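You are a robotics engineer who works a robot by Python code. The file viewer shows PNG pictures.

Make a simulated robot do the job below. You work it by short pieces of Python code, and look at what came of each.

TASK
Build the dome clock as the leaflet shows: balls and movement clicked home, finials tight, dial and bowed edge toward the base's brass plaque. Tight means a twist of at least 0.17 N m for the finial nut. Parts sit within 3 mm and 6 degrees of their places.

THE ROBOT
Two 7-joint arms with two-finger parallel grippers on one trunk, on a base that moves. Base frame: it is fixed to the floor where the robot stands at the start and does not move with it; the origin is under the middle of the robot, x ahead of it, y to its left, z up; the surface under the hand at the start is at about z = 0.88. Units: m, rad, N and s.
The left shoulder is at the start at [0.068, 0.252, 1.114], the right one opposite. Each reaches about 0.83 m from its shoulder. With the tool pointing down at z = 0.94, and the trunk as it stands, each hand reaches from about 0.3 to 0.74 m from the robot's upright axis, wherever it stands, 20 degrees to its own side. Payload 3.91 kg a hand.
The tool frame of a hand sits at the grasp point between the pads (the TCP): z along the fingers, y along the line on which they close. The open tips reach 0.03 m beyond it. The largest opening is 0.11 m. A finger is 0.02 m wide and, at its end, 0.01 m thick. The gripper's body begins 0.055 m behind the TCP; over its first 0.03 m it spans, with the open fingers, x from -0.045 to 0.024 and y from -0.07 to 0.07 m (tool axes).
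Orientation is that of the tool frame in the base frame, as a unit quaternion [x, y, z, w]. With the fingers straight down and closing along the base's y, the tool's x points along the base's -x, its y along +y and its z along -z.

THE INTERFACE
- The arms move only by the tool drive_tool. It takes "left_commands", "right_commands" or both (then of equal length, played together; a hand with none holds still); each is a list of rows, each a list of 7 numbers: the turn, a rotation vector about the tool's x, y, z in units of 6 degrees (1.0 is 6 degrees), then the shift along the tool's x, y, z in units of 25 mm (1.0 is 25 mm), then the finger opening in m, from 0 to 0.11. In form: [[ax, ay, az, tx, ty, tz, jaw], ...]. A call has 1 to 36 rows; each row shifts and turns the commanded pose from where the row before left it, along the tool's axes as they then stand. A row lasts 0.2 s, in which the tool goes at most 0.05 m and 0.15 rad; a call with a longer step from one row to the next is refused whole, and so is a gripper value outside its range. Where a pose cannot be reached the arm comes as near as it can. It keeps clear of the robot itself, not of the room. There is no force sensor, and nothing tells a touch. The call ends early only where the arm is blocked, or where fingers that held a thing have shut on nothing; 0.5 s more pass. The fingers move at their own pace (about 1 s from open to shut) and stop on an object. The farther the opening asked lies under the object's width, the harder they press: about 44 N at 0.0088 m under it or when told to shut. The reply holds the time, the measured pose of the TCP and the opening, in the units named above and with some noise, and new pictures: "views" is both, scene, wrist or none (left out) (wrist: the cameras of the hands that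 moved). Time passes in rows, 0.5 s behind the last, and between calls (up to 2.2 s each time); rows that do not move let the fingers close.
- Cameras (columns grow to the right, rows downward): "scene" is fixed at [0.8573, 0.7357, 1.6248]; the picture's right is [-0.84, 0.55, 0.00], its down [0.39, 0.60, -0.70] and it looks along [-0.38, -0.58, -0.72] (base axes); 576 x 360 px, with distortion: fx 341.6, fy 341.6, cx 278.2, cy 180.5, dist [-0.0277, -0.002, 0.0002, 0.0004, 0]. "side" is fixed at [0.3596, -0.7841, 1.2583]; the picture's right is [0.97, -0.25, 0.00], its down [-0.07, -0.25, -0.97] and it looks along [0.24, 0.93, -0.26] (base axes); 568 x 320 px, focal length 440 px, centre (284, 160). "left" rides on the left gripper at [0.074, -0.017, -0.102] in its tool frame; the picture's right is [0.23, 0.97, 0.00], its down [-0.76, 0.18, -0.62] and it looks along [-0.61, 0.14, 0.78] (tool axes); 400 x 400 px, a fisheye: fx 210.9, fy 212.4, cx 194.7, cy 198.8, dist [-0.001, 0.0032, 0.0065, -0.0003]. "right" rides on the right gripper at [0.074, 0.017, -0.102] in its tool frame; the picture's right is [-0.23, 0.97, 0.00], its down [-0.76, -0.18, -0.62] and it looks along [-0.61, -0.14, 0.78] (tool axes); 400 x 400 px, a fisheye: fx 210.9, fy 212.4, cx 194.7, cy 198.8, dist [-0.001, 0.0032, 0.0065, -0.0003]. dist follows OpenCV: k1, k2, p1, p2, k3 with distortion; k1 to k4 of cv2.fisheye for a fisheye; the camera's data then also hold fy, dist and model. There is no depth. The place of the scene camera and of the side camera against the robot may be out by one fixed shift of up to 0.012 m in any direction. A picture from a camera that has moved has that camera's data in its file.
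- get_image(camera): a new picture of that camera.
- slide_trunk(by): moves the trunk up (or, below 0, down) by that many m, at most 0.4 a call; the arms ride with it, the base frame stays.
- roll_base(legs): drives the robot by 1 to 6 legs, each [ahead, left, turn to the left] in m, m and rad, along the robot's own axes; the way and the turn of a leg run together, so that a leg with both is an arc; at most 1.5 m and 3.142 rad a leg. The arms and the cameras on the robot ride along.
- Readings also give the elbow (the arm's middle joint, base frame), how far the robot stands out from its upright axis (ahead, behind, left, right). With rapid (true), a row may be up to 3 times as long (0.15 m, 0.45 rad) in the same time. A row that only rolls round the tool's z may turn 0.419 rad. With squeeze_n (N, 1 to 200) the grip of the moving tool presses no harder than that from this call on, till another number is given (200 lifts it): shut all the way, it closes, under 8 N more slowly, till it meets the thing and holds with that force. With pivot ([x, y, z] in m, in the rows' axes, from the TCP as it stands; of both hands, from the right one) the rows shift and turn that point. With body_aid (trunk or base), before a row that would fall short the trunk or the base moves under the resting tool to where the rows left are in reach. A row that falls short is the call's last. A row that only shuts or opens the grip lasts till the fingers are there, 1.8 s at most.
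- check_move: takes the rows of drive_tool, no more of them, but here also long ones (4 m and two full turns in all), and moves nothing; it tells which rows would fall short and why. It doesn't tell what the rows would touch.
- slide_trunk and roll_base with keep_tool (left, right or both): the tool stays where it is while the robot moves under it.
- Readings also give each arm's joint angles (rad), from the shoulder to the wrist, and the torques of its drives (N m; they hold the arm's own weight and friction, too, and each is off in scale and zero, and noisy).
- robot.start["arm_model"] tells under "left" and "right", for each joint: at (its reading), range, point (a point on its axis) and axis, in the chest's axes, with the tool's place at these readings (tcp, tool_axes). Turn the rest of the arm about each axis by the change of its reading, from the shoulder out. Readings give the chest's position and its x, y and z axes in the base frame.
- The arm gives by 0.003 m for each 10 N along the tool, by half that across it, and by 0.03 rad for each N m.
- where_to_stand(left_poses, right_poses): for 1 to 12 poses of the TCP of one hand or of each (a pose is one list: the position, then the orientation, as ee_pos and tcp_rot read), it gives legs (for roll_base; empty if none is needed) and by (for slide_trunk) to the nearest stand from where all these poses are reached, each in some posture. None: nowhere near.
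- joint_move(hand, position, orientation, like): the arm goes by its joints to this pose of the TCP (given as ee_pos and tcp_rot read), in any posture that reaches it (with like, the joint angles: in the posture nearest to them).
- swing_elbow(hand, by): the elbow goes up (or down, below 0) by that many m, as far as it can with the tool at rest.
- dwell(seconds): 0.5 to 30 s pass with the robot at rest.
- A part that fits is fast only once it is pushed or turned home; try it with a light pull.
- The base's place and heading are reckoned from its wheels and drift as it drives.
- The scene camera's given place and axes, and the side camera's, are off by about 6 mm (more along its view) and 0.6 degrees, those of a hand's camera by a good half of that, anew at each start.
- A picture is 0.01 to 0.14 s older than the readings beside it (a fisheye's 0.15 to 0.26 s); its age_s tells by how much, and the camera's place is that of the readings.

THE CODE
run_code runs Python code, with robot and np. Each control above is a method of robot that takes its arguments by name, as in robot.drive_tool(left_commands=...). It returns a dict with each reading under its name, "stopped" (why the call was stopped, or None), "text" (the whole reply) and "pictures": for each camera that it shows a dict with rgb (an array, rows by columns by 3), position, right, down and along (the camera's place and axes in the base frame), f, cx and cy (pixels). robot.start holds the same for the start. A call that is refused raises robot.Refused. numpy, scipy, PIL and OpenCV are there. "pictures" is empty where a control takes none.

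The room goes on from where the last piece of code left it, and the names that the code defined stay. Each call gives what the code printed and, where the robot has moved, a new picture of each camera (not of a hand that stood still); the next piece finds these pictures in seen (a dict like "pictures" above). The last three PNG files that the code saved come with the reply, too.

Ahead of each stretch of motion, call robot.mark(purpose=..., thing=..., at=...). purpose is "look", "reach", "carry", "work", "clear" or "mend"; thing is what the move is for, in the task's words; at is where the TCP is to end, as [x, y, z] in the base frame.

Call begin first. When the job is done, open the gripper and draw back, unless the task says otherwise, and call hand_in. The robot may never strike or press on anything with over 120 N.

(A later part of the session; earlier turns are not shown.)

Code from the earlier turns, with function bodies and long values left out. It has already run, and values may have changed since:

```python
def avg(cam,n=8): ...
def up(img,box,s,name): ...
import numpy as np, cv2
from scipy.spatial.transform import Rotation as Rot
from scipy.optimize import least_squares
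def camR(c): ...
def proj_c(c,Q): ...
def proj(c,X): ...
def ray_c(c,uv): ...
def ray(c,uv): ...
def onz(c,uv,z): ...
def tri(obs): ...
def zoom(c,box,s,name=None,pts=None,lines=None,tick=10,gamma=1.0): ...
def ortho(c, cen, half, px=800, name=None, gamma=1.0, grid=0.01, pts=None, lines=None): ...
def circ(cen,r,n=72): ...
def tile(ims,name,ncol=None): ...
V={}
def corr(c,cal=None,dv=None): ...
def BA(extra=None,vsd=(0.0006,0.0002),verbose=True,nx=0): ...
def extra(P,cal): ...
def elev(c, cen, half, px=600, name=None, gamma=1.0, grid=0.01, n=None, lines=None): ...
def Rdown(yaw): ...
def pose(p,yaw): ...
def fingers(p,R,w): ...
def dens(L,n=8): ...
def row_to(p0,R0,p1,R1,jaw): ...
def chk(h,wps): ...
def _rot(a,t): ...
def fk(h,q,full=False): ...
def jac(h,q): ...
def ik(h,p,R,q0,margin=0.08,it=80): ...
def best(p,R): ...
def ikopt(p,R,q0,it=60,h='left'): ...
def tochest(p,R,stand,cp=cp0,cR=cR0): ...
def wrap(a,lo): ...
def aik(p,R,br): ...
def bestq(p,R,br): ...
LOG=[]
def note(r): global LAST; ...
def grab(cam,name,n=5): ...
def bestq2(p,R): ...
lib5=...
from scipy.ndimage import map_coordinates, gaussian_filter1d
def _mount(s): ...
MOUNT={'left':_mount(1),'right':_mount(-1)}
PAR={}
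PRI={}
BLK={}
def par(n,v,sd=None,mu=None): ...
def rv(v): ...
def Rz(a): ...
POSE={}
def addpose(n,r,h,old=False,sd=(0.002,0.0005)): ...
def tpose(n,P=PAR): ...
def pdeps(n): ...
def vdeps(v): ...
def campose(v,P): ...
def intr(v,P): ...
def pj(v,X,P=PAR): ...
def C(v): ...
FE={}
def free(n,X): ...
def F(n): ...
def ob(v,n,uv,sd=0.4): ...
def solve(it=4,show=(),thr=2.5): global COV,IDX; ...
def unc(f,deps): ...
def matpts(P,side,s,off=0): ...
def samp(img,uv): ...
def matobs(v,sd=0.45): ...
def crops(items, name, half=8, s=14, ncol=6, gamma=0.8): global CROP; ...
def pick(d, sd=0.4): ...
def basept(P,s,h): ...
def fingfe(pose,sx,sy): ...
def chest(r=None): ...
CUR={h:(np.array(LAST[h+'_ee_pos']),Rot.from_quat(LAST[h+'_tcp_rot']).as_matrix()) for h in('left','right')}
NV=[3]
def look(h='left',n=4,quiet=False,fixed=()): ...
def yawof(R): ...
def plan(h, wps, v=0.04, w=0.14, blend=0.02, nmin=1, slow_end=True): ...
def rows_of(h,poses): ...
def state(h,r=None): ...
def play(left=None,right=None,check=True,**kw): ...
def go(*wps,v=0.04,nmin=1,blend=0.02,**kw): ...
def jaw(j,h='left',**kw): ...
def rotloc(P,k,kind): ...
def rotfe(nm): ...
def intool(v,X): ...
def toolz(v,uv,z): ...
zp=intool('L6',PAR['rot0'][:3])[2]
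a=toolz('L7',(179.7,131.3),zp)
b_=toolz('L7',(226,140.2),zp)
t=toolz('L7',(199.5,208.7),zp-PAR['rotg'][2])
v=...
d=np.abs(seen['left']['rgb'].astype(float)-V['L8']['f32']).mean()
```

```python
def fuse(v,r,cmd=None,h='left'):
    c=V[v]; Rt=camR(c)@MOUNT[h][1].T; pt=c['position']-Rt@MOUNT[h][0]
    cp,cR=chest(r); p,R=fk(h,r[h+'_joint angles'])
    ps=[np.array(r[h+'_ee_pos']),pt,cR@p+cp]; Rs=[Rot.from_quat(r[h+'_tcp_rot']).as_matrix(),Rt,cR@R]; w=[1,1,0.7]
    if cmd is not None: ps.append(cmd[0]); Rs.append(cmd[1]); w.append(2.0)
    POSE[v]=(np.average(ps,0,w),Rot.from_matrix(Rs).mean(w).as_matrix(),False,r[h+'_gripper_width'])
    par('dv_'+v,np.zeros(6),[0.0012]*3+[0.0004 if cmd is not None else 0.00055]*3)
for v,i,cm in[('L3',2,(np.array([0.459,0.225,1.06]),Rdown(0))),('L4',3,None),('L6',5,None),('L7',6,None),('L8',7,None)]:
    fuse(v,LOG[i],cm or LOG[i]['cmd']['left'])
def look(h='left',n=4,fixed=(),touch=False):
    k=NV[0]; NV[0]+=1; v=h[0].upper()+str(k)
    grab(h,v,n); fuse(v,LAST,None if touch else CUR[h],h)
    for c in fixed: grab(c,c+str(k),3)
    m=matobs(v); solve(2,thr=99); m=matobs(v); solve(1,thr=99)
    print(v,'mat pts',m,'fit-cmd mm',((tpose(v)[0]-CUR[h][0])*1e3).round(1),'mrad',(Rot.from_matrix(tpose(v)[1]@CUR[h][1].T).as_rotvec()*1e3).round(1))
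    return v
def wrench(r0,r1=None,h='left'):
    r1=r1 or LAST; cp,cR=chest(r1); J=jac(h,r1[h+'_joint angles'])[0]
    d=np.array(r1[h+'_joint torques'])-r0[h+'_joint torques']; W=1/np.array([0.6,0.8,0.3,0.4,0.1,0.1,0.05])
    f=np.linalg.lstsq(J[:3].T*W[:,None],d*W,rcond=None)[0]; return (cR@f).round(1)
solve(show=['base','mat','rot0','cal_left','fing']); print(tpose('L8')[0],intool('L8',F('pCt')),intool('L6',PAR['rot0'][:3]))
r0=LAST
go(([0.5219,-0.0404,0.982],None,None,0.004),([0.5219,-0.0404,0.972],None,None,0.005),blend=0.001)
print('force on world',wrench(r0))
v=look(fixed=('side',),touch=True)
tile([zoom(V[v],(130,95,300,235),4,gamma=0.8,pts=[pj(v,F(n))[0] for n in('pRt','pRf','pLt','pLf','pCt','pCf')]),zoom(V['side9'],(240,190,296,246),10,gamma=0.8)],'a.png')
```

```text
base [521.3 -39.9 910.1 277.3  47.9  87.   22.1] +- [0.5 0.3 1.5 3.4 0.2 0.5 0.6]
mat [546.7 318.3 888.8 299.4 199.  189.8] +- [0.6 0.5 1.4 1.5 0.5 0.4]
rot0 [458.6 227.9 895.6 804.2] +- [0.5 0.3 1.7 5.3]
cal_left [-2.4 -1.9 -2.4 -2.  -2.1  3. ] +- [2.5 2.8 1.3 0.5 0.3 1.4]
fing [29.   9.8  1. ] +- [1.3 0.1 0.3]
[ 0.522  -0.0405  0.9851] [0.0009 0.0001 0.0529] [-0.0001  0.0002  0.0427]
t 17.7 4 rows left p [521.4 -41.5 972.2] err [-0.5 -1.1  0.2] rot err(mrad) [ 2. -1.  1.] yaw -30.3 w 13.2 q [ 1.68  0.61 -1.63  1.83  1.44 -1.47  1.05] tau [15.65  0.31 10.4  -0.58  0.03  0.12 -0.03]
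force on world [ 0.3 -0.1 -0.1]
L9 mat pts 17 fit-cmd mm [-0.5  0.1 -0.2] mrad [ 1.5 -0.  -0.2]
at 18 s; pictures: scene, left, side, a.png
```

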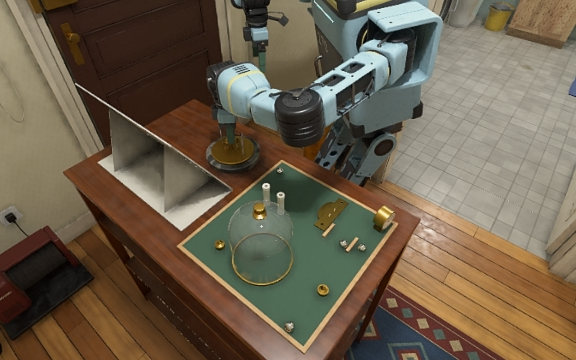

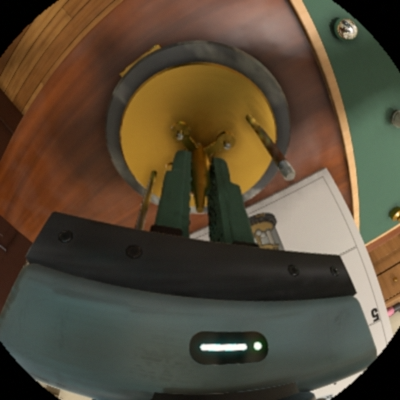

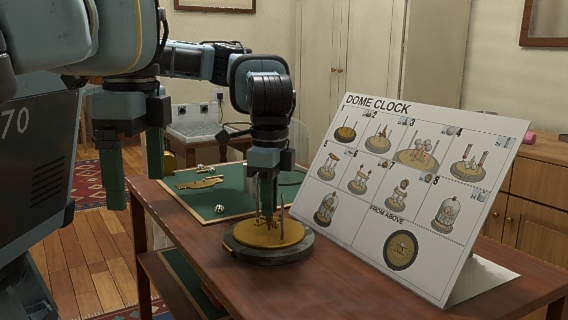

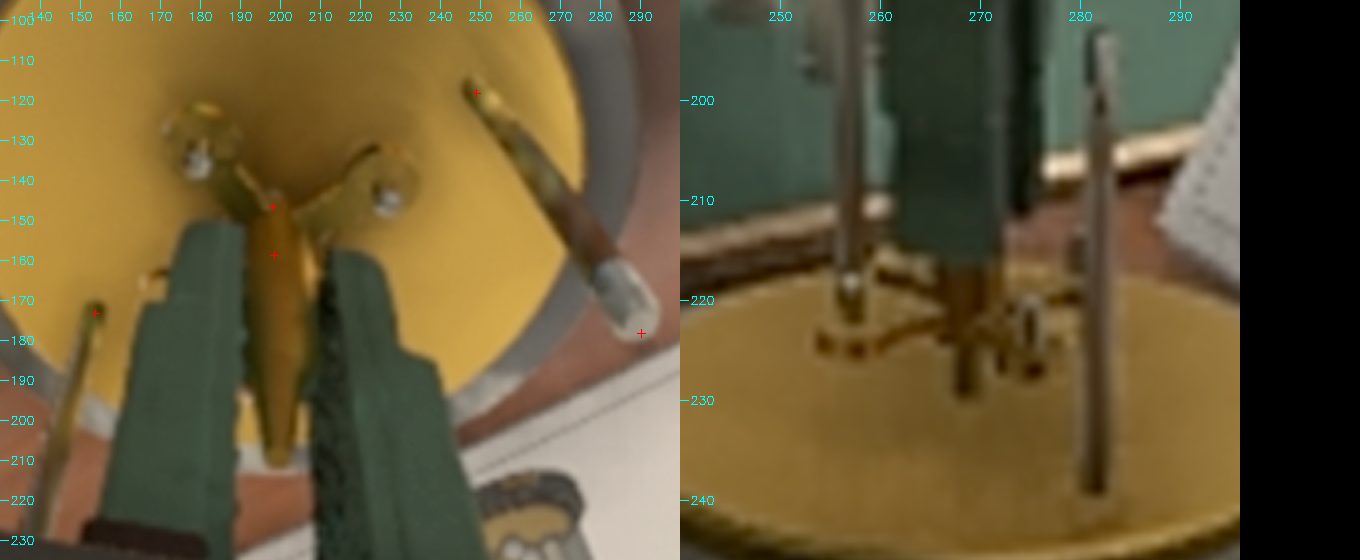

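```python
go(([0.5219,-0.0404,0.9587],None,None,0.005))
print('force on world',wrench(r0))
v=look(fixed=('side',),touch=True)
crops([(vv,n) for vv in('L9','L10') for n in('pLt','pLf','pRf')],'b.png',half=12,s=9)
tile([zoom(V[v],(130,95,310,235),4,gamma=0.8),zoom(V['side10'],(240,190,296,246),10,gamma=0.8)],'a.png')
```

```text
t 18.7 4 rows left p [521.5 -40.3 959.3] err [-0.4  0.1  0.6] rot err(mrad) [ 2. -1.  1.] yaw -30.3 w 13.2 q [ 1.66  0.61 -1.64  1.82  1.41 -1.46  1.05] tau [14.01  0.23  9.08 -0.65  0.01  0.31 -0.06]
force on world [ 0.3 -1.  -4.6]
L10 mat pts 15 fit-cmd mm [-0.   0.2  1.5] mrad [ 1.1  0.1 -0.4]
at 19 s; pictures: scene, left, side, b.png, a.png
```

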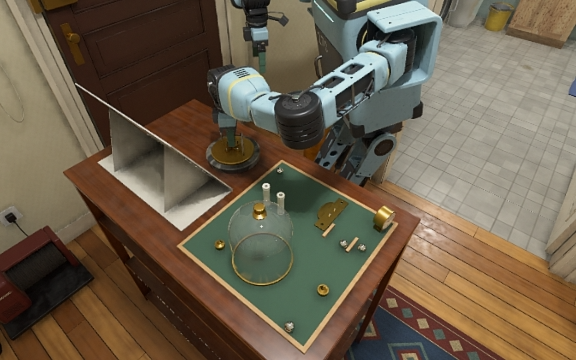

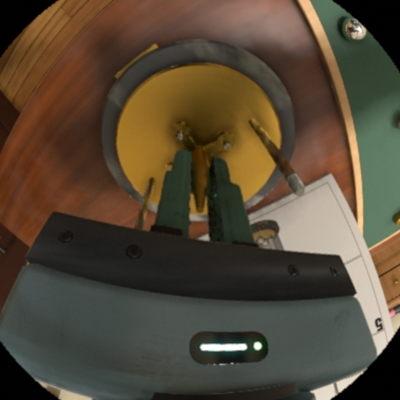

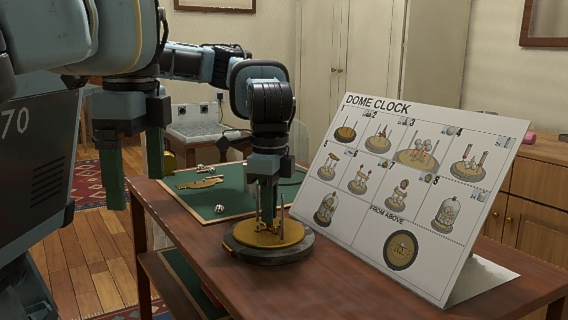

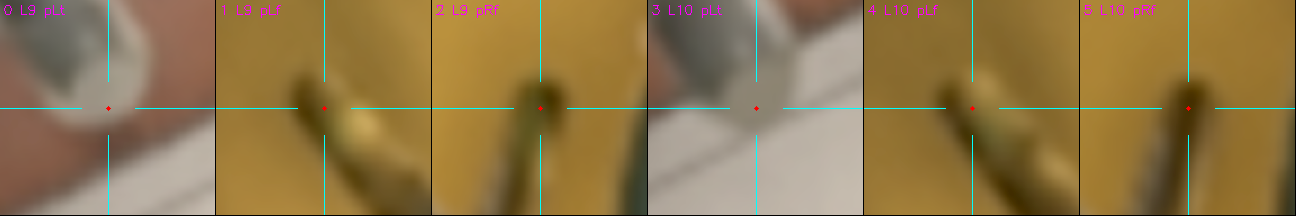

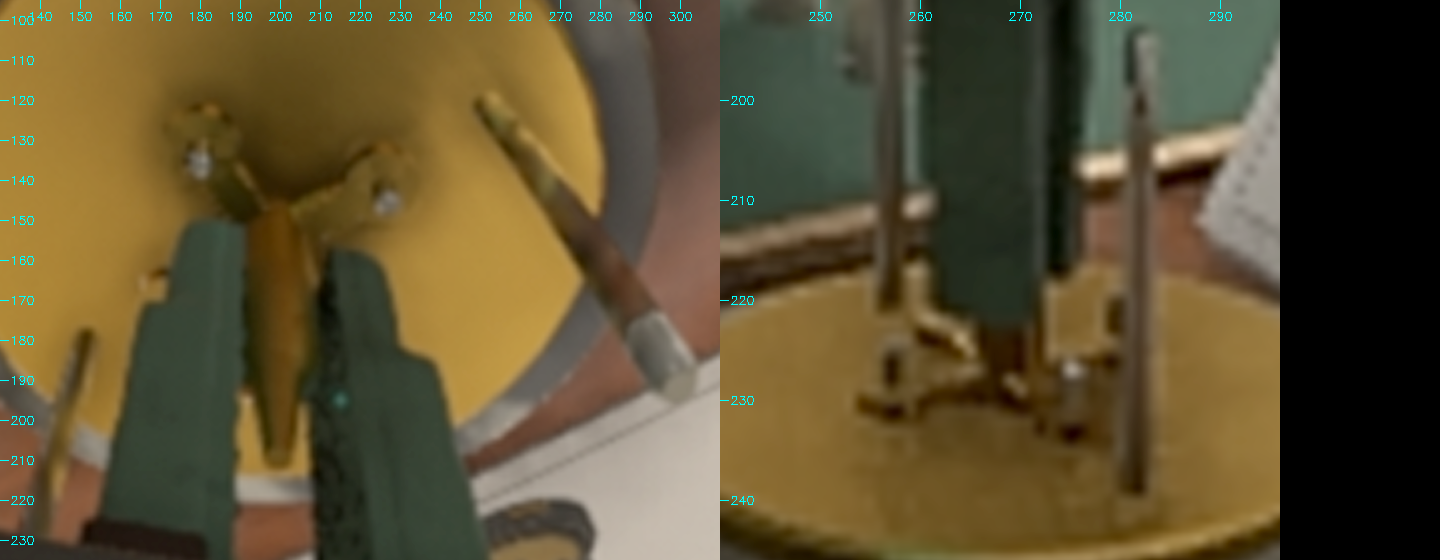

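```python
pick({0:(106,94,.6),3:(759,99,.6),2:(541,103,.7),5:(1190,103,.7),1:(320,99,.8),4:(969,101,.8)})
solve(show=['base','mat','X_b1'])
robot.mark(purpose='clear',thing='pendulum rotor',at=[0.522,-0.040,1.035])
jaw(0.03)
b1=F('b1').copy()
robot.mark(purpose='reach',thing='ball',at=[float(b1[0]),float(b1[1]),0.922])
go(([0.5219,-0.0404,1.0],None,0.03,0.03),([0.515,-0.035,1.045],-25,0.034),([b1[0]+0.01,b1[1]-0.04,1.035],10,0.04),([b1[0],b1[1],0.99],16),([b1[0],b1[1],0.95],16,None,0.025),blend=0.012)
v=look(fixed=('side',))
def sph(v,X,r):
    cp,_=campose(v,PAR); d=X-cp; D=np.linalg.norm(d); d/=D; a=np.cross(d,[0.3,0.5,0.1]); a/=np.linalg.norm(a); b=np.cross(d,a); t=np.linspace(0,2*np.pi,49)[:,None]
    return pj(v,X+r/np.sqrt(1-(r/D)**2)*(a*np.cos(t)+b*np.sin(t)))
def zc(v,X,half,s,**kw):
    u=pj(v,X)[0]; return zoom(V[v],(round(u[0]-half),round(u[1]-half),round(u[0]+half),round(u[1]+half)),s,**kw)
tile([zc(v,b1,24,12,gamma=0.7,lines=[sph(v,b1,0.011)]),zc('L6',b1,24,12,gamma=0.7,lines=[sph('L6',b1,0.011)])],'a.png')
```

```text
base [521.2 -40.  909.8 277.8  47.9  87.1  22.1] +- [0.4 0.3 1.5 3.1 0.2 0.4 0.5]
mat [546.7 318.3 888.6 299.1 199.1 189.9] +- [0.6 0.5 1.4 1.5 0.5 0.4]
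X_b1 [445.1 114.8 898.5] +- [0.7 0.8 1.5]
t 19.3 1 rows left p [521.7 -40.6 958.1] err [-0.2 -0.2 -0.6] rot err(mrad) [ 1. -2.  1.] yaw -30.3 w 30.6 q [ 1.65  0.61 -1.64  1.82  1.41 -1.45  1.05] tau [15.75  0.92 10.44 -0.2   0.1   0.13 -0.03]
t 22.1 12 rows left p [445.8 115.  950. ] err [ 0.7  0.2 -0. ] rot err(mrad) [ 4.  3. -5.] yaw 15.7 w 40.2 q [ 1.58  1.12 -1.68  2.33  1.29 -1.42  1.87] tau [ 9.64  1.58  8.26  0.25  0.05  0.11 -0.01]
L11 mat pts 5 fit-cmd mm [ 0.6  0.1 -0.1] mrad [ 1.6  1.6 -2.3]
at 22 s; pictures: scene, left, side, a.png
```

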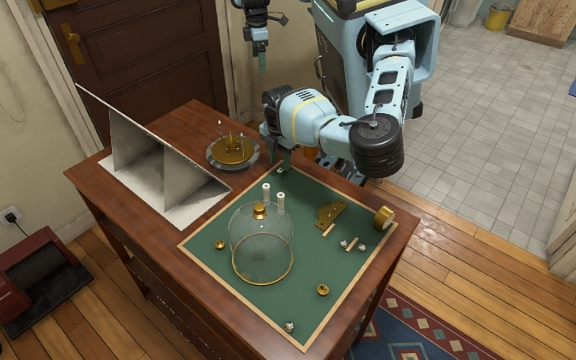

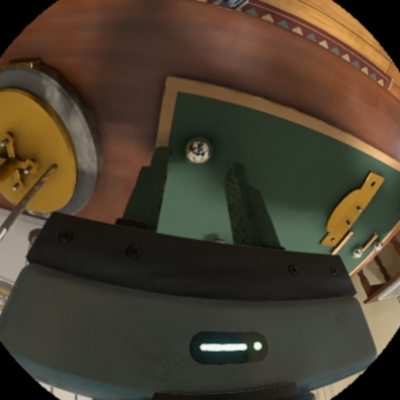

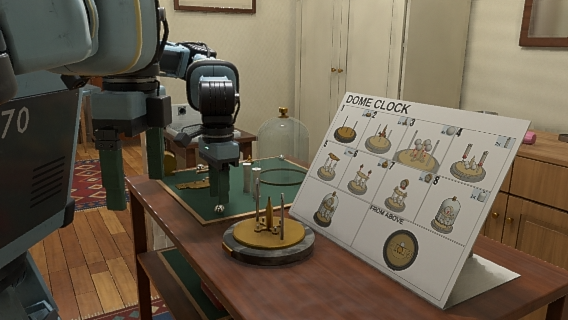

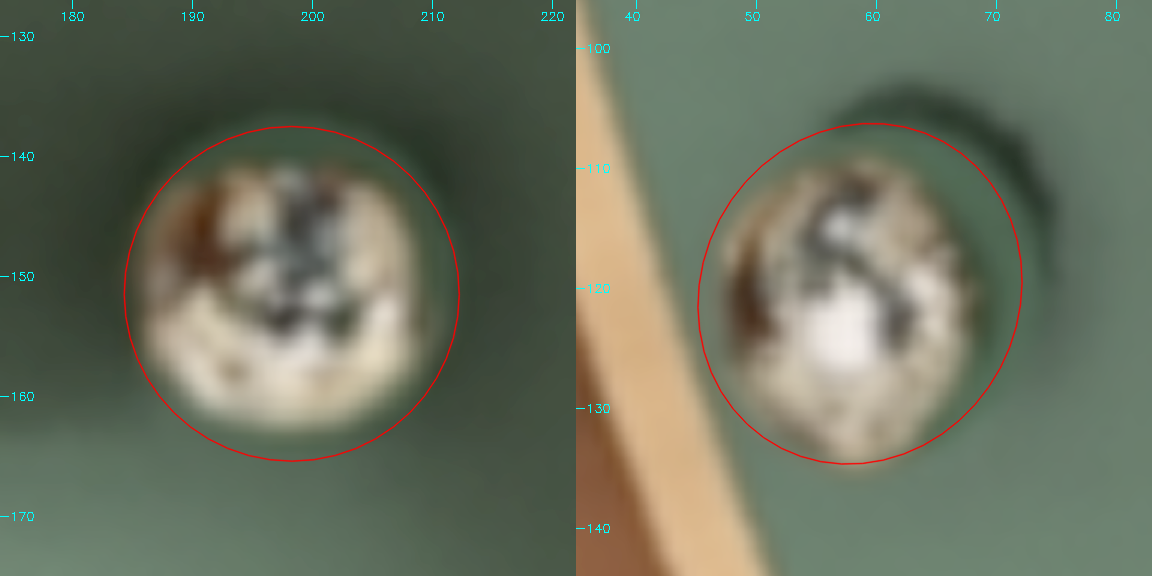

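```python
lib5b=lib5[lib5.index('def matobs'):lib5.index('def crops')].replace('wo[0]>150','wo[0]>90').replace('g[i]<3 or','g[i]<1.6 or').replace('gi[0]+8','gi[0]+4')
exec(lib5b)
def enh(v):
    g=np.log(V[v]['f32']+8); g=cv2.GaussianBlur(g,(0,0),0.6)
    m=np.sqrt((cv2.Sobel(g,-1,1,0)**2+cv2.Sobel(g,-1,0,1)**2).sum(2)); m=np.clip(np.sqrt(m)*170,0,255).astype(np.uint8); return np.dstack([m]*3)
def ze(v,X,half,s,**kw):
    u=pj(v,X)[0]; return zoom(enh(v),(round(u[0]-half),round(u[1]-half),round(u[0]+half),round(u[1]+half)),s,**kw)
grab('left','L11',12); print(matobs('L11'),matobs('L10')); solve()
tile([zc('L11',b1,20,12,gamma=0.45),ze('L11',b1,20,12),ze('L6',b1,20,12)],'a.png'); print(pj('L11',b1),pj('L6',b1),tpose('L11')[0]-CUR['left'][0])
```

```text
15 17
[[198.3367 151.315 ]] [[ 58.6509 120.4968]] [ 0.0007  0.0001 -0.0001]
at 22 s; pictures: a.png
```

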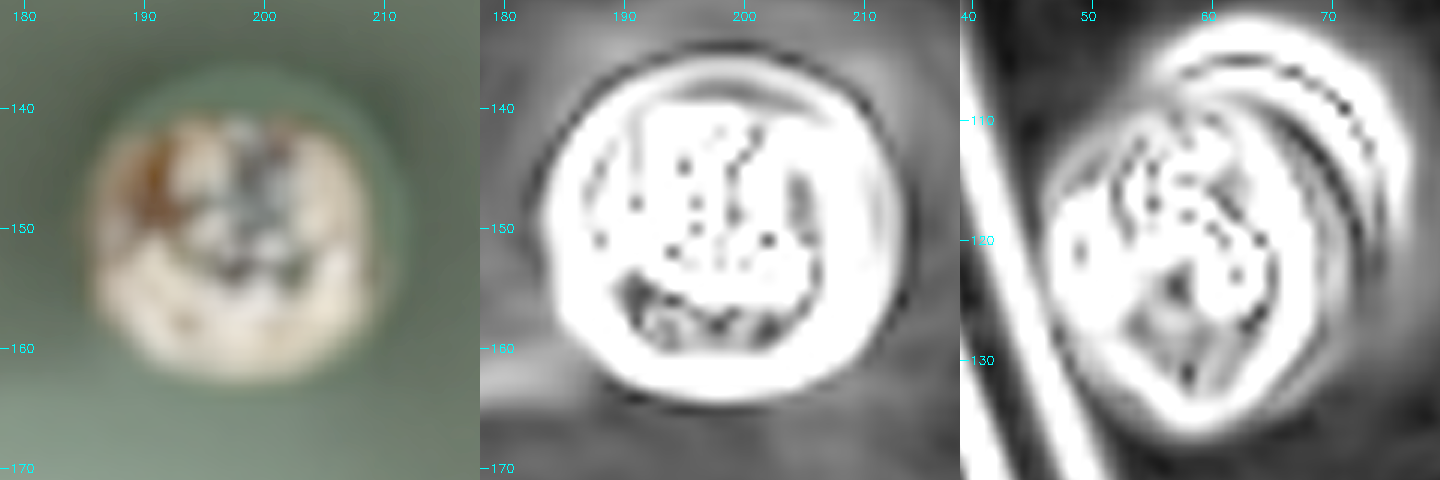

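```python
ob('L11','b1',(198.3,150.0),0.3); ob('L6','b1',(58.9,120.1),0.4)
solve(show=['X_b1','mat']); b1=F('b1').copy()
go(([b1[0]-0.0002,b1[1],0.9215],16,0.032),v=0.012)
v=look(n=6); print(intool(v,b1))
tile([zc(v,b1,36,8,gamma=0.5,lines=[sph(v,b1,0.011)],pts=[pj(v,F(fingfe(v,sx,sy)))[0] for sx in(-1,1) for sy in(-1,1)])],'a.png')
```

```text
X_b1 [444.7 114.5 897.9] +- [0.4 0.3 1.4]
mat [546.7 318.3 888.5 299.  199.3 190. ] +- [0.6 0.5 1.4 1.5 0.4 0.4]
t 23.2 4 rows left p [444.1 115.7 920.3] err [-0.4  1.2 -1.2] rot err(mrad) [ 1. -4. -5.] yaw 15.7 w 33.4 q [ 1.52  1.11 -1.7   2.3   1.2  -1.37  1.87] tau [9.65 2.04 8.1  0.77 0.04 0.12 0.01]
L12 mat pts 12 fit-cmd mm [ 0.3  0.9 -0.4] mrad [-0.4 -2.8 -2.2]
[ 0.0004 -0.0008  0.0232]
at 23 s; pictures: scene, left, side, a.png
```

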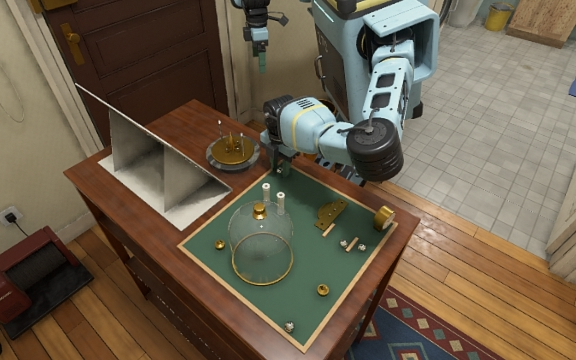

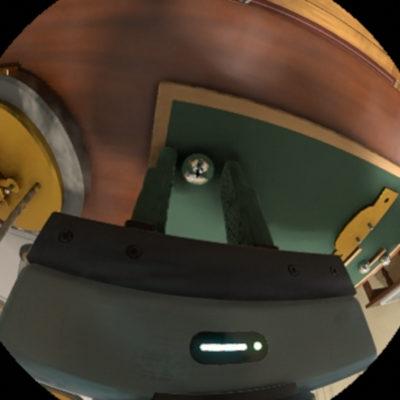

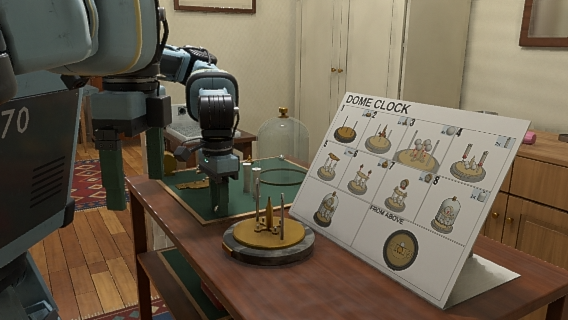

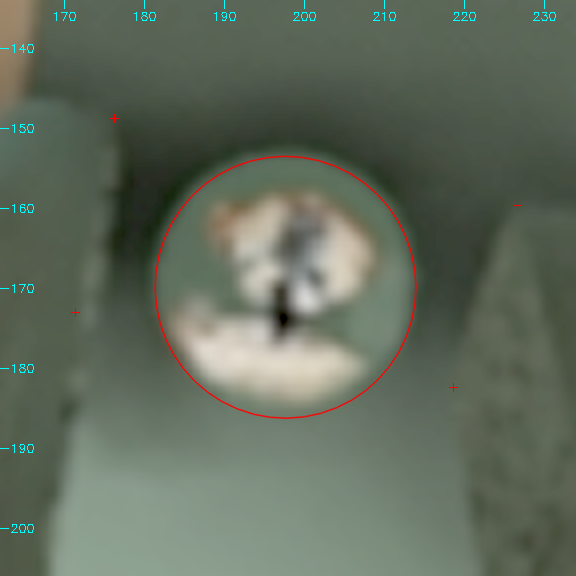

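```python
ob('L12','b1',pj('L12',b1)[0]+[0,-0.6],0.3)
def tshift(dx,dy,dz=0): p,R=CUR['left']; return p+R@np.array([dx,dy,dz])
p=tshift(0.0004,-0.0006); R=CUR['left'][1]
play(left=[(p,R,0.029),(p,R,0.026),(p,R,0.0)],squeeze_n=35)
v=look(n=6); rg0=LAST
b=PAR['base']
par('rot1',[b[0],b[1],b[2]+0.007,b[3]],[0.01,0.01,0.01,0.05]); rotfe('rot1')
BLK[('rot1',)]=(['rot1','base','rot0','mat'],lambda P:np.array([*(P['rot1'][:2]-P['base'][:2]),(P['rot1'][2]-P['base'][2])-(P['rot0'][2]-P['mat'][2])])/[0.0003,0.0003,0.0006],1)
t=F('rot1.pin0'); print(t)
robot.mark(purpose='carry',thing='ball',at=[float(t[0]),float(t[1]),0.95])
go(([b1[0],b1[1],0.97],16),([b1[0]+0.01,b1[1]-0.04,1.035],16),([t[0]-0.005,t[1]+0.005,1.05],16),([t[0],t[1],1.025],16),([t[0],t[1],0.992],16,None,0.02),blend=0.012)
v2=look(n=8,fixed=('side',))
tile([zc(v,b1,36,8,gamma=0.5,lines=[sph(v,b1,0.011)]),zoom(V[v2],(140,85,260,200),7,gamma=0.7,pts=[pj(v2,F('rot1.pin%d'%k))[0] for k in range(4)]+[pj(v2,F('rot1.tip0'))[0]])],'a.png')
```

```text
t 24.6 3 rows left p [444.5 114.5 920.5] err [ 0.2  0.6 -1. ] rot err(mrad) [ 4.  3. -2.] yaw 15.9 w 20.6 q [ 1.52  1.1  -1.7   2.3   1.21 -1.38  1.87] tau [ 9.71  1.77  8.39  0.64  0.21 -0.02 -0.06]
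L13 mat pts 12 fit-cmd mm [-0.   0.2 -0.4] mrad [ 2.1  1.7 -1.5]
[ 0.5443 -0.0336  0.9259]
t 27.0 10 rows left p [545.4 -34.8 992.4] err [ 1.1 -1.2  0.4] rot err(mrad) [ 0. -2. -2.] yaw 15.9 w 20.5 q [ 1.71  0.63 -1.6   1.78  1.48 -1.5   1.78] tau [15.82  0.9  10.42 -0.49  0.05  0.13 -0.01]
L14 mat pts 17 fit-cmd mm [-0.3  0.5  0.9] mrad [ 1.9  0.6 -1. ]
at 27 s; pictures: scene, left, side, a.png
```

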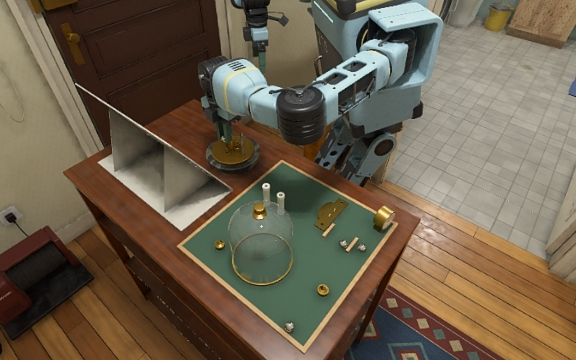

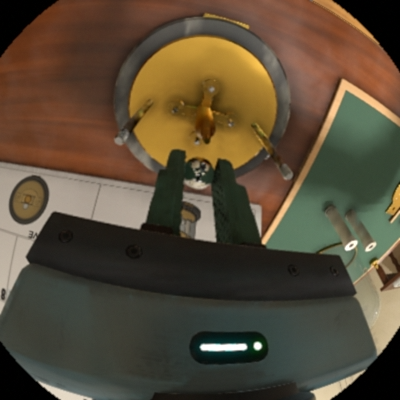

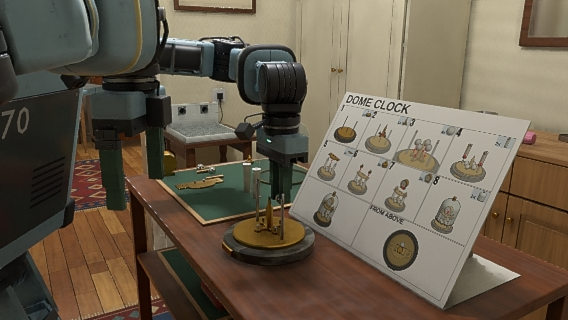

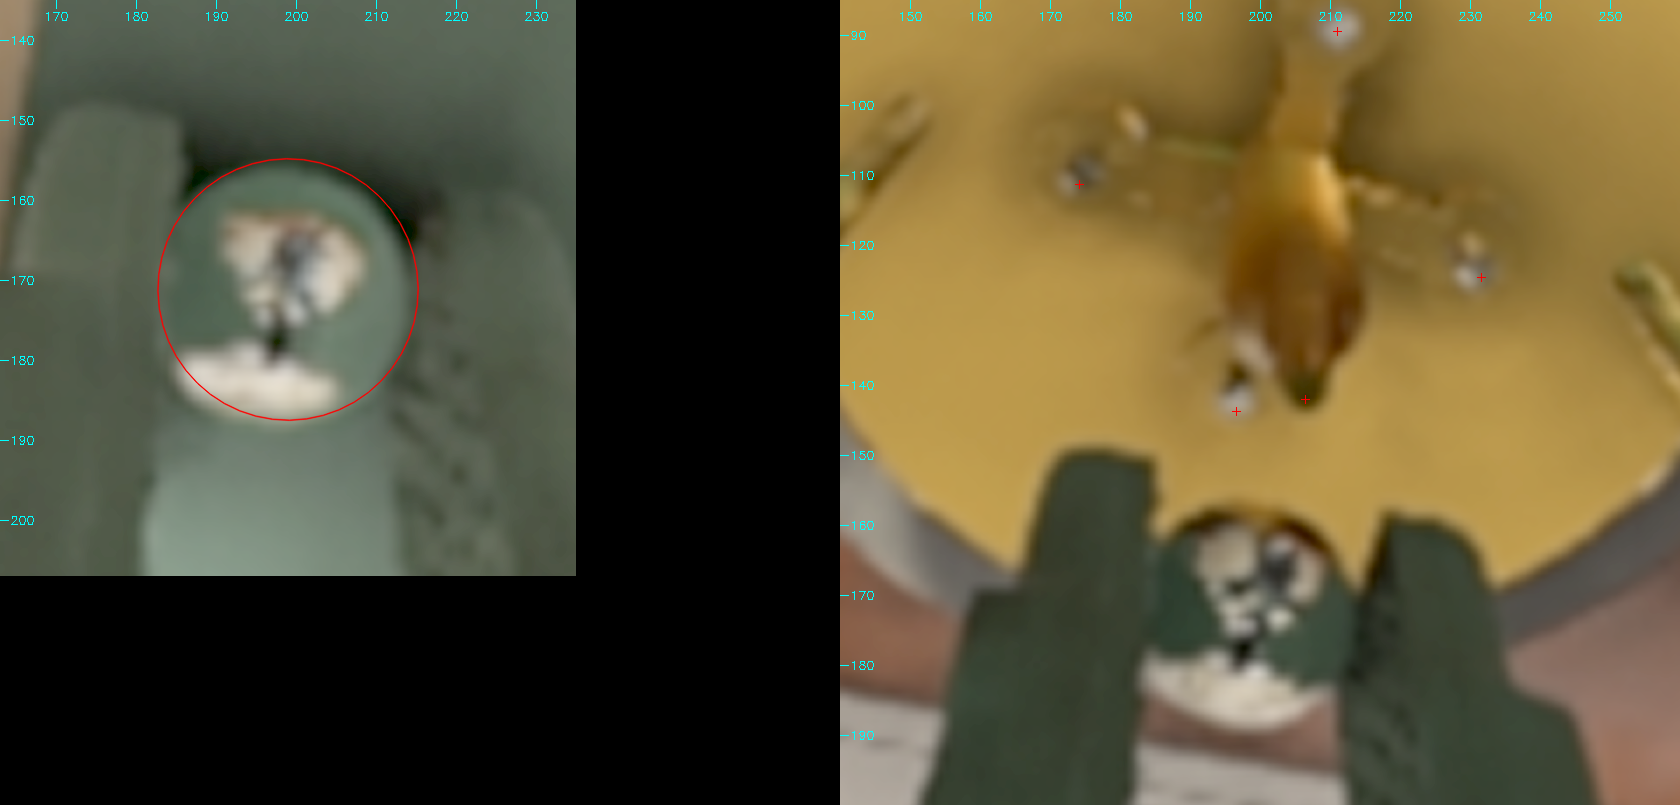

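```python
def patchshift(va,vb,box):
    x0,y0,x1,y1=box; a=cv2.cvtColor(V[va]['f32'],cv2.COLOR_RGB2GRAY); b=cv2.cvtColor(V[vb]['f32'],cv2.COLOR_RGB2GRAY)
    M=np.float32([[1,0,x0],[0,1,y0]]); cc,M=cv2.findTransformECC(a[y0:y1,x0:x1].copy(),b,M,cv2.MOTION_TRANSLATION,(3,100,1e-6),None,1); return (M[:,2]-[x0,y0]).round(2),round(cc,3)
print('corner',patchshift('L12','L13',(150,75,200,115)),pj('L13',F('mNRi'))-pj('L12',F('mNRi')))
print('plate',patchshift('L12','L13',(335,215,385,250)),pj('L13',F('hF'))-pj('L12',F('hF')))
print('post',patchshift('L12','L13',(10,165,70,215)),pj('L13',F('pLf'))-pj('L12',F('pLf')))
crops([('L14',n) for n in['rot1.pin%d'%k for k in range(4)]+['pLt','pRt','c1','c2','pLf','pRf']]+[('side11','rot1.pin%d'%k) for k in (0,2,3)]+[('side11','rot1.tip0')],'a.png',half=8,s=12,ncol=7)
```

```text
corner (array([1.1 , 1.46]), 0.989) [[1.276 1.764]]
plate (array([1.31, 1.6 ]), 0.993) [[-0.1476  0.2961]]
post (array([-0.95,  2.47]), 0.92) [[0.7695 1.5724]]
at 27 s; pictures: a.png
```

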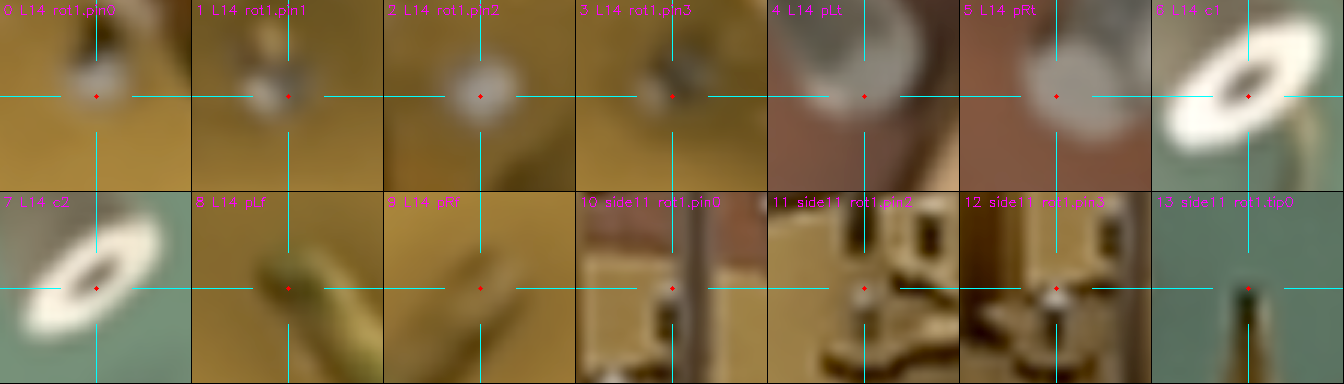

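```python
pick({0:(97,80),1:(278,91),2:(484,91),3:(673,84,.6),4:(862,84,.8),5:(1073,90),6:(1244,87),7:(93,277),8:(288,280,.7),9:(490,278,.8),10:(670,296,.6),11:(865,298),12:(1057,297),13:(1248,290)})
def blob(v,n,rad=0.0035,sd=0.35):
    X=F(n); cp,cR=campose(v,PAR)
    if ((X-cp)@cR)[2]<0.03: return None
    img=V[v]['f32'][...,0]; g=np.linspace(-2*rad,2*rad,29); gx,gy=np.meshgrid(g,g); rr=np.hypot(gx,gy); Y=X.copy()
    for it in range(4):
        uv=pj(v,Y+np.stack([gx.ravel(),gy.ravel(),0*gx.ravel()],1))
        if uv.min()<2 or uv.max()>397: return None
        I=map_coordinates(img,[uv[:,1],uv[:,0]],order=1).reshape(gx.shape)
        ring=I[(rr>1.6*rad)&(rr<2*rad)]; hi=np.median(ring); lo=I[rr<rad].min()
        w=np.clip((hi-I)/(hi-lo+1e-6)-0.25,0,0.4)*(rr<1.6*rad)
        if w.sum()==0: return None
        Y=Y+[(w*gx).sum()/w.sum(),(w*gy).sum()/w.sum(),0]
    if hi<80 or lo>0.75*hi or ring.min()<0.7*hi or np.linalg.norm(Y-X)>0.003: return None
    ob(v,n,pj(v,Y)[0],sd); return (pj(v,Y)[0]-pj(v,X)[0]).round(1)
AUTO=['hN','hF','c1','c2']
LV=[v for v in POSE if v[0]=='L']
for v in LV:
    matobs(v,0.3); print(v,{n:blob(v,n) for n in AUTO})
solve(show=['base','mat','rot1','rotg','cal_left','in_left','fing','X_b1'])
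def look(h='left',n=5,fixed=(),touch=False):
    k=NV[0]; NV[0]+=1; v=h[0].upper()+str(k)
    grab(h,v,n); fuse(v,LAST,None if touch else CUR[h],h)
    for c in fixed: grab(c,c+str(k),3)
    m=matobs(v,0.3); solve(1,thr=99); m=matobs(v,0.3); bl=[a for a in AUTO if blob(v,a) is not None]; solve(2,thr=99)
    print(v,'mat pts',m,bl,'fit-cmd mm',((tpose(v)[0]-CUR[h][0])*1e3).round(1),'mrad',(Rot.from_matrix(tpose(v)[1]@CUR[h][1].T).as_rotvec()*1e3).round(1))
    return v
print(intool('L12',F('b1')),intool('L13',F('b1')))
zb=intool('L13',F('b1'))[2]; off=toolz('L14',(198.3,173.15),zb); print('ball in tool',off)
print('pin',F('rot1.pin0'),intool('L14',F('rot1.pin0')),tpose('L14')[0]-CUR['left'][0],np.degrees(PAR['rot1'][3]-PAR['base'][3]))
```

```text
L3 {'hN': array([0.1, 0.1]), 'hF': array([-0. , -0.1]), 'c1': array([0.2, 0.1]), 'c2': array([0.1, 0.1])}
L4 {'hN': array([-0.5, -0.2]), 'hF': array([-0.2, -0.5]), 'c1': None, 'c2': None}
L6 {'hN': array([-0.1, -0. ]), 'hF': array([ 0.1, -0.5]), 'c1': None, 'c2': None}
L7 {'hN': None, 'hF': None, 'c1': None, 'c2': None}
L8 {'hN': None, 'hF': None, 'c1': None, 'c2': None}
L9 {'hN': None, 'hF': None, 'c1': None, 'c2': None}
L10 {'hN': None, 'hF': None, 'c1': None, 'c2': None}
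L11 {'hN': None, 'hF': None, 'c1': None, 'c2': None}
L12 {'hN': None, 'hF': None, 'c1': None, 'c2': None}
L13 {'hN': array([ 0. , -0.2]), 'hF': None, 'c1': None, 'c2': None}
L14 {'hN': None, 'hF': None, 'c1': None, 'c2': array([ 0. , -0.9])}
base [521.6 -40.3 908.9 277.4  47.9  87.4  22.2] +- [0.4 0.2 1.4 2.6 0.2 0.4 0.5]
mat [547.2 318.8 887.7 299.  199.6 190.4] +- [0.5 0.4 1.4 1.2 0.4 0.4]
rot1 [521.7 -40.5 915.  267.6] +- [0.4 0.3 1.5 7.4]
rotg [24.1  8.9 59.7] +- [0.1 0.6 0.6]
cal_left [-2.3 -0.  -0.9 -2.3 -2.2  3.1] +- [2.1 2.5 1.1 0.4 0.2 1.3]
in_left [ 1.  1. -1.] +- [1.3 2.7 2.2]
fing [28.7  9.7  0.8] +- [1.3 0.1 0.2]
X_b1 [445.  114.6 897.2] +- [0.4 0.3 1.4]
[ 0.0001 -0.0007  0.024 ] [-0.0009  0.0003  0.0238]
ball in tool [-0.0026  0.0004  0.0238]
pin [ 0.5449 -0.0341  0.9239] [-0.0004 -0.0013  0.0696] [-0.0001  0.0003  0.0015] -0.560735712734604
at 27 s; pictures: none, as the robot has not moved
```

```python
def relmotion(va,vb,patches):
    ca=C(va); X=[];U=[]
    for (u,w,z) in patches:
        d,cc=patchshift(va,vb,(u-12,w-12,u+12,w+12)); X.append(onz(ca,(u,w),z)); U.append(np.array([u,w])+d); print((u,w),d,cc,end='; ')
    X=np.array(X);U=np.array(U); p,R=tpose(va); Xt=(X-p)@R
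    def f(x):
        Y=(Xt-x[3:])@rv(x[:3]); return (pj(va,Y@R.T+p)-U).ravel()
    s=least_squares(f,np.zeros(6),x_scale=1e-3); print('\nmotion in tool axes mrad/mm',(s.x*1e3).round(2),'res',np.std(s.fun).round(2)); return s.x
m=relmotion('L12','L13',[(168,92,0.887),(357,228,0.894),(385,198,0.894),(36,186,0.996),(14,188,0.92),(290,22,0.0),(350,55,0.0),(14,68,0.90)])
print(toolz('L12',(197.6,169.2),0.024))
tile([zc(v,F('b1'),30,9,gamma=0.45) for v in('L12','L13')]+[zoom(V['side14'],(258,185,303,240),10,gamma=0.7)],'a.png')
```

```text
(168, 92) [1.18 1.5 ] 0.976; (357, 228) [1.38 1.68] 0.994; (385, 198) [1.35 1.66] 0.987; (36, 186) [-0.93  3.37] 0.95; Traceback (most recent call last):
  File "code36", line 10, in <module>
    m=relmotion('L12','L13',[(168,92,0.887),(357,228,0.894),(385,198,0.894),(36,186,0.996),(14,188,0.92),(290,22,0.0),(350,55,0.0),(14,68,0.90)])
  File "code36", line 5, in relmotion
    d,cc=patchshift(va,vb,(u-12,w-12,u+12,w+12)); X.append(onz(ca,(u,w),z)); U.append(np.array([u,w])+d); print((u,w),d,cc,end='; ')
         ~~~~~~~~~~^^^^^^^^^^^^^^^^^^^^^^^^^^^^^
  File "code34", line 4, in patchshift
    M=np.float32([[1,0,x0],[0,1,y0]]); cc,M=cv2.findTransformECC(a[y0:y1,x0:x1].copy(),b,M,cv2.MOTION_TRANSLATION,(3,100,1e-6),None,1); return (M[:,2]-[x0,y0]).round(2),round(cc,3)
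                                            ~~~~~~~~~~~~~~~~~~~~^^^^^^^^^^^^^^^^^^^^^^^^^^^^^^^^^^^^^^^^^^^^^^^^^^^^^^^^^^^^^^^^^^^^^^
cv2.error: OpenCV(4.12.0) /io/opencv/modules/video/src/ecc.cpp:589: error: (-7:Iterations do not converge) The algorithm stopped before its convergence. The correlation is going to be minimized. Images may be uncorrelated or non-overlapped in function 'findTransformECC'
at 27 s; pictures: none, as the robot has not moved
```

```python
def patchshift(va,vb,box,sr=6):
    x0,y0,x1,y1=box; a=cv2.cvtColor(V[va]['f32'],cv2.COLOR_RGB2GRAY); b=np.pad(cv2.cvtColor(V[vb]['f32'],cv2.COLOR_RGB2GRAY),sr,mode='edge')
    m=cv2.matchTemplate(b[y0:y1+2*sr,x0:x1+2*sr].copy(),a[y0:y1,x0:x1].copy(),cv2.TM_CCOEFF_NORMED)
    j,i=np.unravel_index(m.argmax(),m.shape); g=np.linspace(-1,1,41); gx,gy=np.meshgrid(g,g)
    z=map_coordinates(m,[j+gy,i+gx],order=3,mode='nearest'); k=z.argmax()
    return np.array([i+gx.flat[k]-sr,j+gy.flat[k]-sr]).round(2),round(float(z.max()),3)
m=relmotion('L12','L13',[(168,92,0.887),(357,228,0.894),(385,198,0.894),(36,186,0.996),(14,188,0.92),(290,22,0.0),(350,55,0.0),(14,68,0.90)])
print(toolz('L12',(197.6,169.2),0.024))
tile([zc(v,F('b1'),30,9,gamma=0.45) for v in('L12','L13')]+[zoom(V['side14'],(258,185,303,240),10,gamma=0.7)],'a.png')
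```

```text
(168, 92) [1.1 1.5] 0.974; (357, 228) [1.3 1.7] 0.993; (385, 198) [1.35 1.65] 0.987; (36, 186) [-0.9  3.3] 0.949; (14, 188) [-1.4   3.35] 0.957; (290, 22) [0.8  0.95] 0.992; (350, 55) [-1.  0.] 0.994; (14, 68) [-2.1   1.15] 0.99; 
motion in tool axes mrad/mm [-1.75  9.16  1.84 -0.1  -1.08  2.14] res 0.69
[ 0.0002 -0.0008  0.024 ]
at 27 s; pictures: a.png
```

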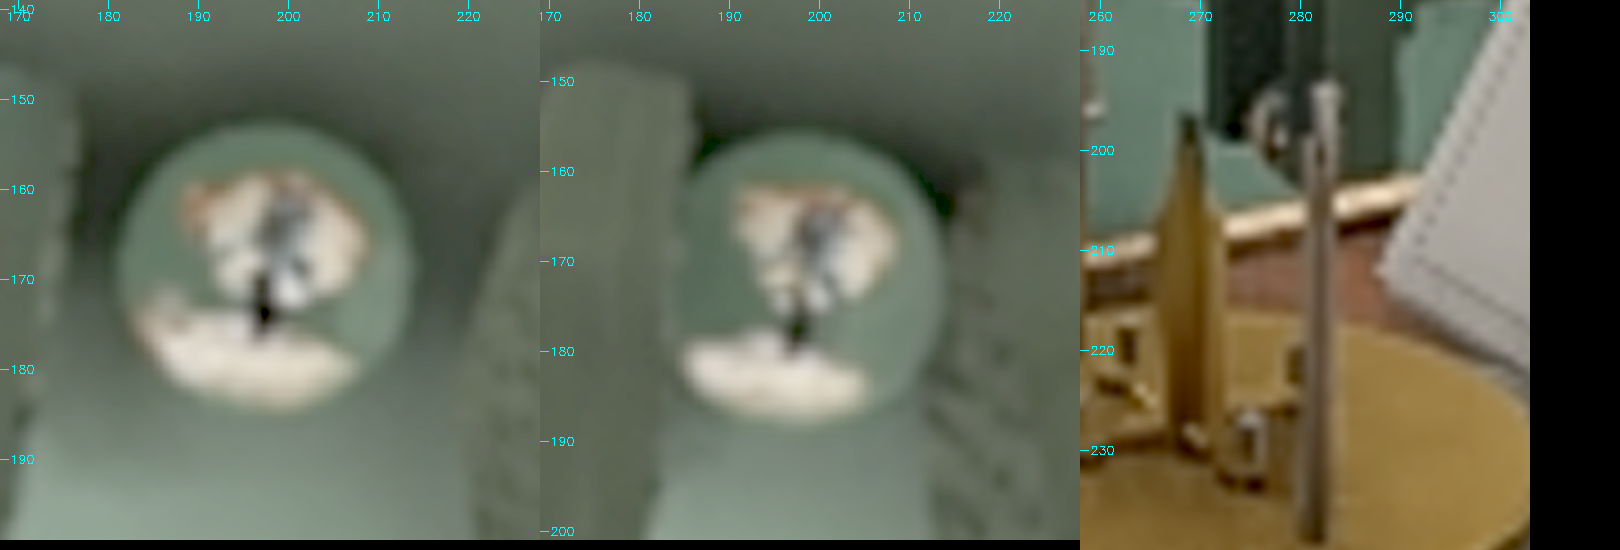

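```python
grab('left','tmp',6); print(V['tmp']['age_s'],V['L14']['age_s'],V['tmp']['position'],V['L14']['position'])
for bx in[(105,125,135,155),(272,158,302,188),(325,70,360,105),(182,155,214,190),(195,75,225,105)]: print(patchshift('L14','tmp',bx))
V['tmp2']=dict(f32=seen['left']['rgb'].astype(np.float32))
for bx in[(105,125,135,155),(272,158,302,188)]: print(patchshift('L14','tmp2',bx))
print(seen['left']['age_s'])
```

```text
0.216 0.216 [ 0.4776 -0.0711  1.0946] [ 0.4776 -0.0711  1.0946]
(array([0., 0.]), 1.0)
(array([0., 0.]), 1.0)
(array([0., 0.]), 1.0)
(array([0., 0.]), 1.0)
(array([0., 0.]), 1.0)
(array([0., 0.]), 0.999)
(array([0., 0.]), 1.0)
0.216
at 27 s; pictures: none, as the robot has not moved
```

```python
r=note(robot.dwell(seconds=0.5)); print(r['t'],state('left'))
v=look(n=8)
for bx in[(105,125,135,155),(272,158,302,188),(325,70,360,105),(182,155,214,190),(195,75,225,105)]: print(patchshift('L14',v,bx))
```

```text
27.5 left p [545.2 -34.4 992.3] err [ 0.9 -0.8  0.3] rot err(mrad) [ 2.  0. -2.] yaw 15.9 w 20.5 q [ 1.71  0.63 -1.6   1.78  1.48 -1.5   1.78] tau [16.1   0.77 10.64 -0.77  0.17  0.01 -0.04]
L15 mat pts 17 ['c1', 'c2'] fit-cmd mm [-0.  -0.4 -0.2] mrad [-0.2  0.4 -1. ]
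(array([-1.35,  2.25]), 0.933)
(array([0.85, 2.4 ]), 0.938)
(array([1.7, 0.8]), 0.999)
(array([0.  , 0.05]), 0.99)
(array([0.15, 1.45]), 0.943)
at 27 s; pictures: scene, side
```

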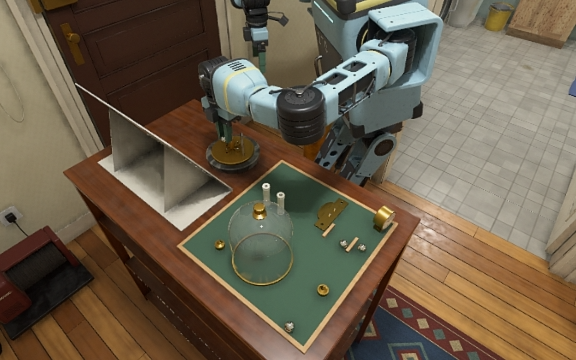

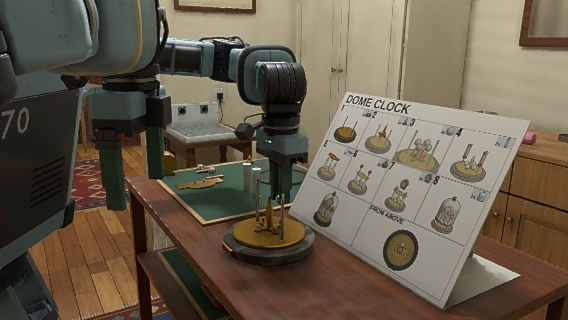

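```python
for n in ['L4','L7','L8','L9','L10','L11','L12','L14','R5']:
    PRI['dv_'+n]=(np.array([0,0,0,0,0,0.0015 if n not in('L9','L10') else 0.0007]),np.array([0.004]*3+[0.001,0.001,0.0015]))
for n in ['L3','left1','right1','left2','right2']: PRI['dv_'+n]=(np.zeros(6),np.array([0.003]*3+[0.001,0.001,0.0012]))
for k in [k for k in BLK if k[0]=='side4']: BLK.pop(k)
solve()
def go(*wps,v=0.04,nmin=1,blend=0.012,settle=2,**kw):
    P=plan('left',wps,v=v,nmin=nmin,blend=blend); return play(left=P+[P[-1]]*settle,**kw)
crops([('L15',n) for n in['rot1.pin%d'%k for k in range(4)]+['pLt','pRt','rot1.tip0']],'a.png',half=8,s=12,ncol=7)
```

```text
at 27 s; pictures: a.png
```

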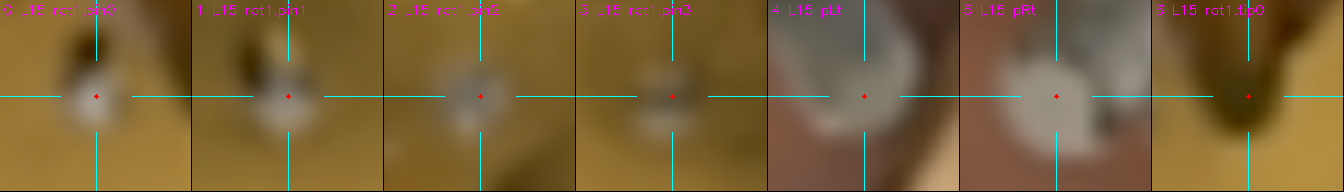

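```python
pick({0:(92,102),1:(285,104),2:(471,99),3:(666,108,.6),4:(858,98,.8),5:(1052,109),6:(1243,104,.6)})
ob('L12','b1',(197.6,168.9),0.3); ob('L13','b1',(198.2,172.0),0.6)
solve(show=['base','mat','rot1','rotg','cal_left','fing','X_b1','dv_L12','dv_L13','dv_L14','dv_L15'])
print(intool('L13',F('b1')))
zb=intool('L13',F('b1'))[2]; off=toolz('L15',(198.3,173.15),zb); print('ball in tool',off)
print('pin',F('rot1.pin0'),intool('L15',F('rot1.pin0')),tpose('L15')[0]-CUR['left'][0],np.degrees(PAR['rot1'][3]-PAR['base'][3]))
```

```text
base [521.9 -40.5 909.6 279.2  48.   87.5  22.3] +- [0.4 0.3 1.4 2.5 0.2 0.4 0.5]
mat [547.1 318.4 888.4 299.4 199.3 190. ] +- [0.6 0.5 1.4 1.4 0.5 0.4]
rot1 [522.1 -40.7 915.6 269.9] +- [0.4 0.3 1.5 5.5]
rotg [24.1  9.  59.7] +- [0.1 0.6 0.6]
cal_left [-2.1 -1.4 -1.8 -2.3 -2.   3.2] +- [2.2 2.5 1.3 0.4 0.3 1.3]
fing [28.7  9.7  0.8] +- [1.3 0.1 0.3]
X_b1 [445.2 114.7 898.1] +- [0.4 0.3 1.4]
dv_L12 [-0.2 -0.1  0.7  0.1 -0.2  2.4] +- [3.9 4.  1.6 0.3 0.3 0.8]
dv_L13 [ 0.2  0.  -0.4  0.3 -0.   0.1] +- [1.1 1.2 0.9 0.2 0.3 0.3]
dv_L14 [ 2.2  0.2  0.4 -0.1  0.6  2.8] +- [2.  2.2 1.3 0.4 0.3 0.5]
dv_L15 [ 0.4 -0.2 -0.3 -0.3  0.2 -0. ] +- [1.  1.1 0.9 0.3 0.3 0.3]
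[-0.0009  0.0004  0.0231]
ball in tool [-0.0022  0.0003  0.0231]
pin [ 0.5453 -0.0342  0.9246] [-0.001  -0.0009  0.0674] [-0.0002 -0.0001  0.    ] -0.5327777082049571
at 27 s; pictures: none, as the robot has not moved
```

```python
go((tshift(0.001,-0.0012,0.032),None),v=0.014)
v=look(n=6,fixed=('side',)); r0=LAST
crops([(v,n) for n in['rot1.pin%d'%k for k in (1,2,3)]+['pLt','pRt','rot1.tip0']],'a.png',half=9,s=12,ncol=7)
```

```text
t 28.7 6 rows left p [544.5 -35.  960.5] err [ 0.8 -0.   0.5] rot err(mrad) [ 0. -2. -2.] yaw 15.9 w 20.5 q [ 1.65  0.62 -1.62  1.76  1.42 -1.46  1.78] tau [16.06  0.98 10.7  -0.41  0.21  0.04 -0.05]
L16 mat pts 12 ['c1', 'c2'] fit-cmd mm [-0.2 -0.1 -0.4] mrad [ 0.2  0.3 -1. ]
at 29 s; pictures: scene, left, side, a.png
```

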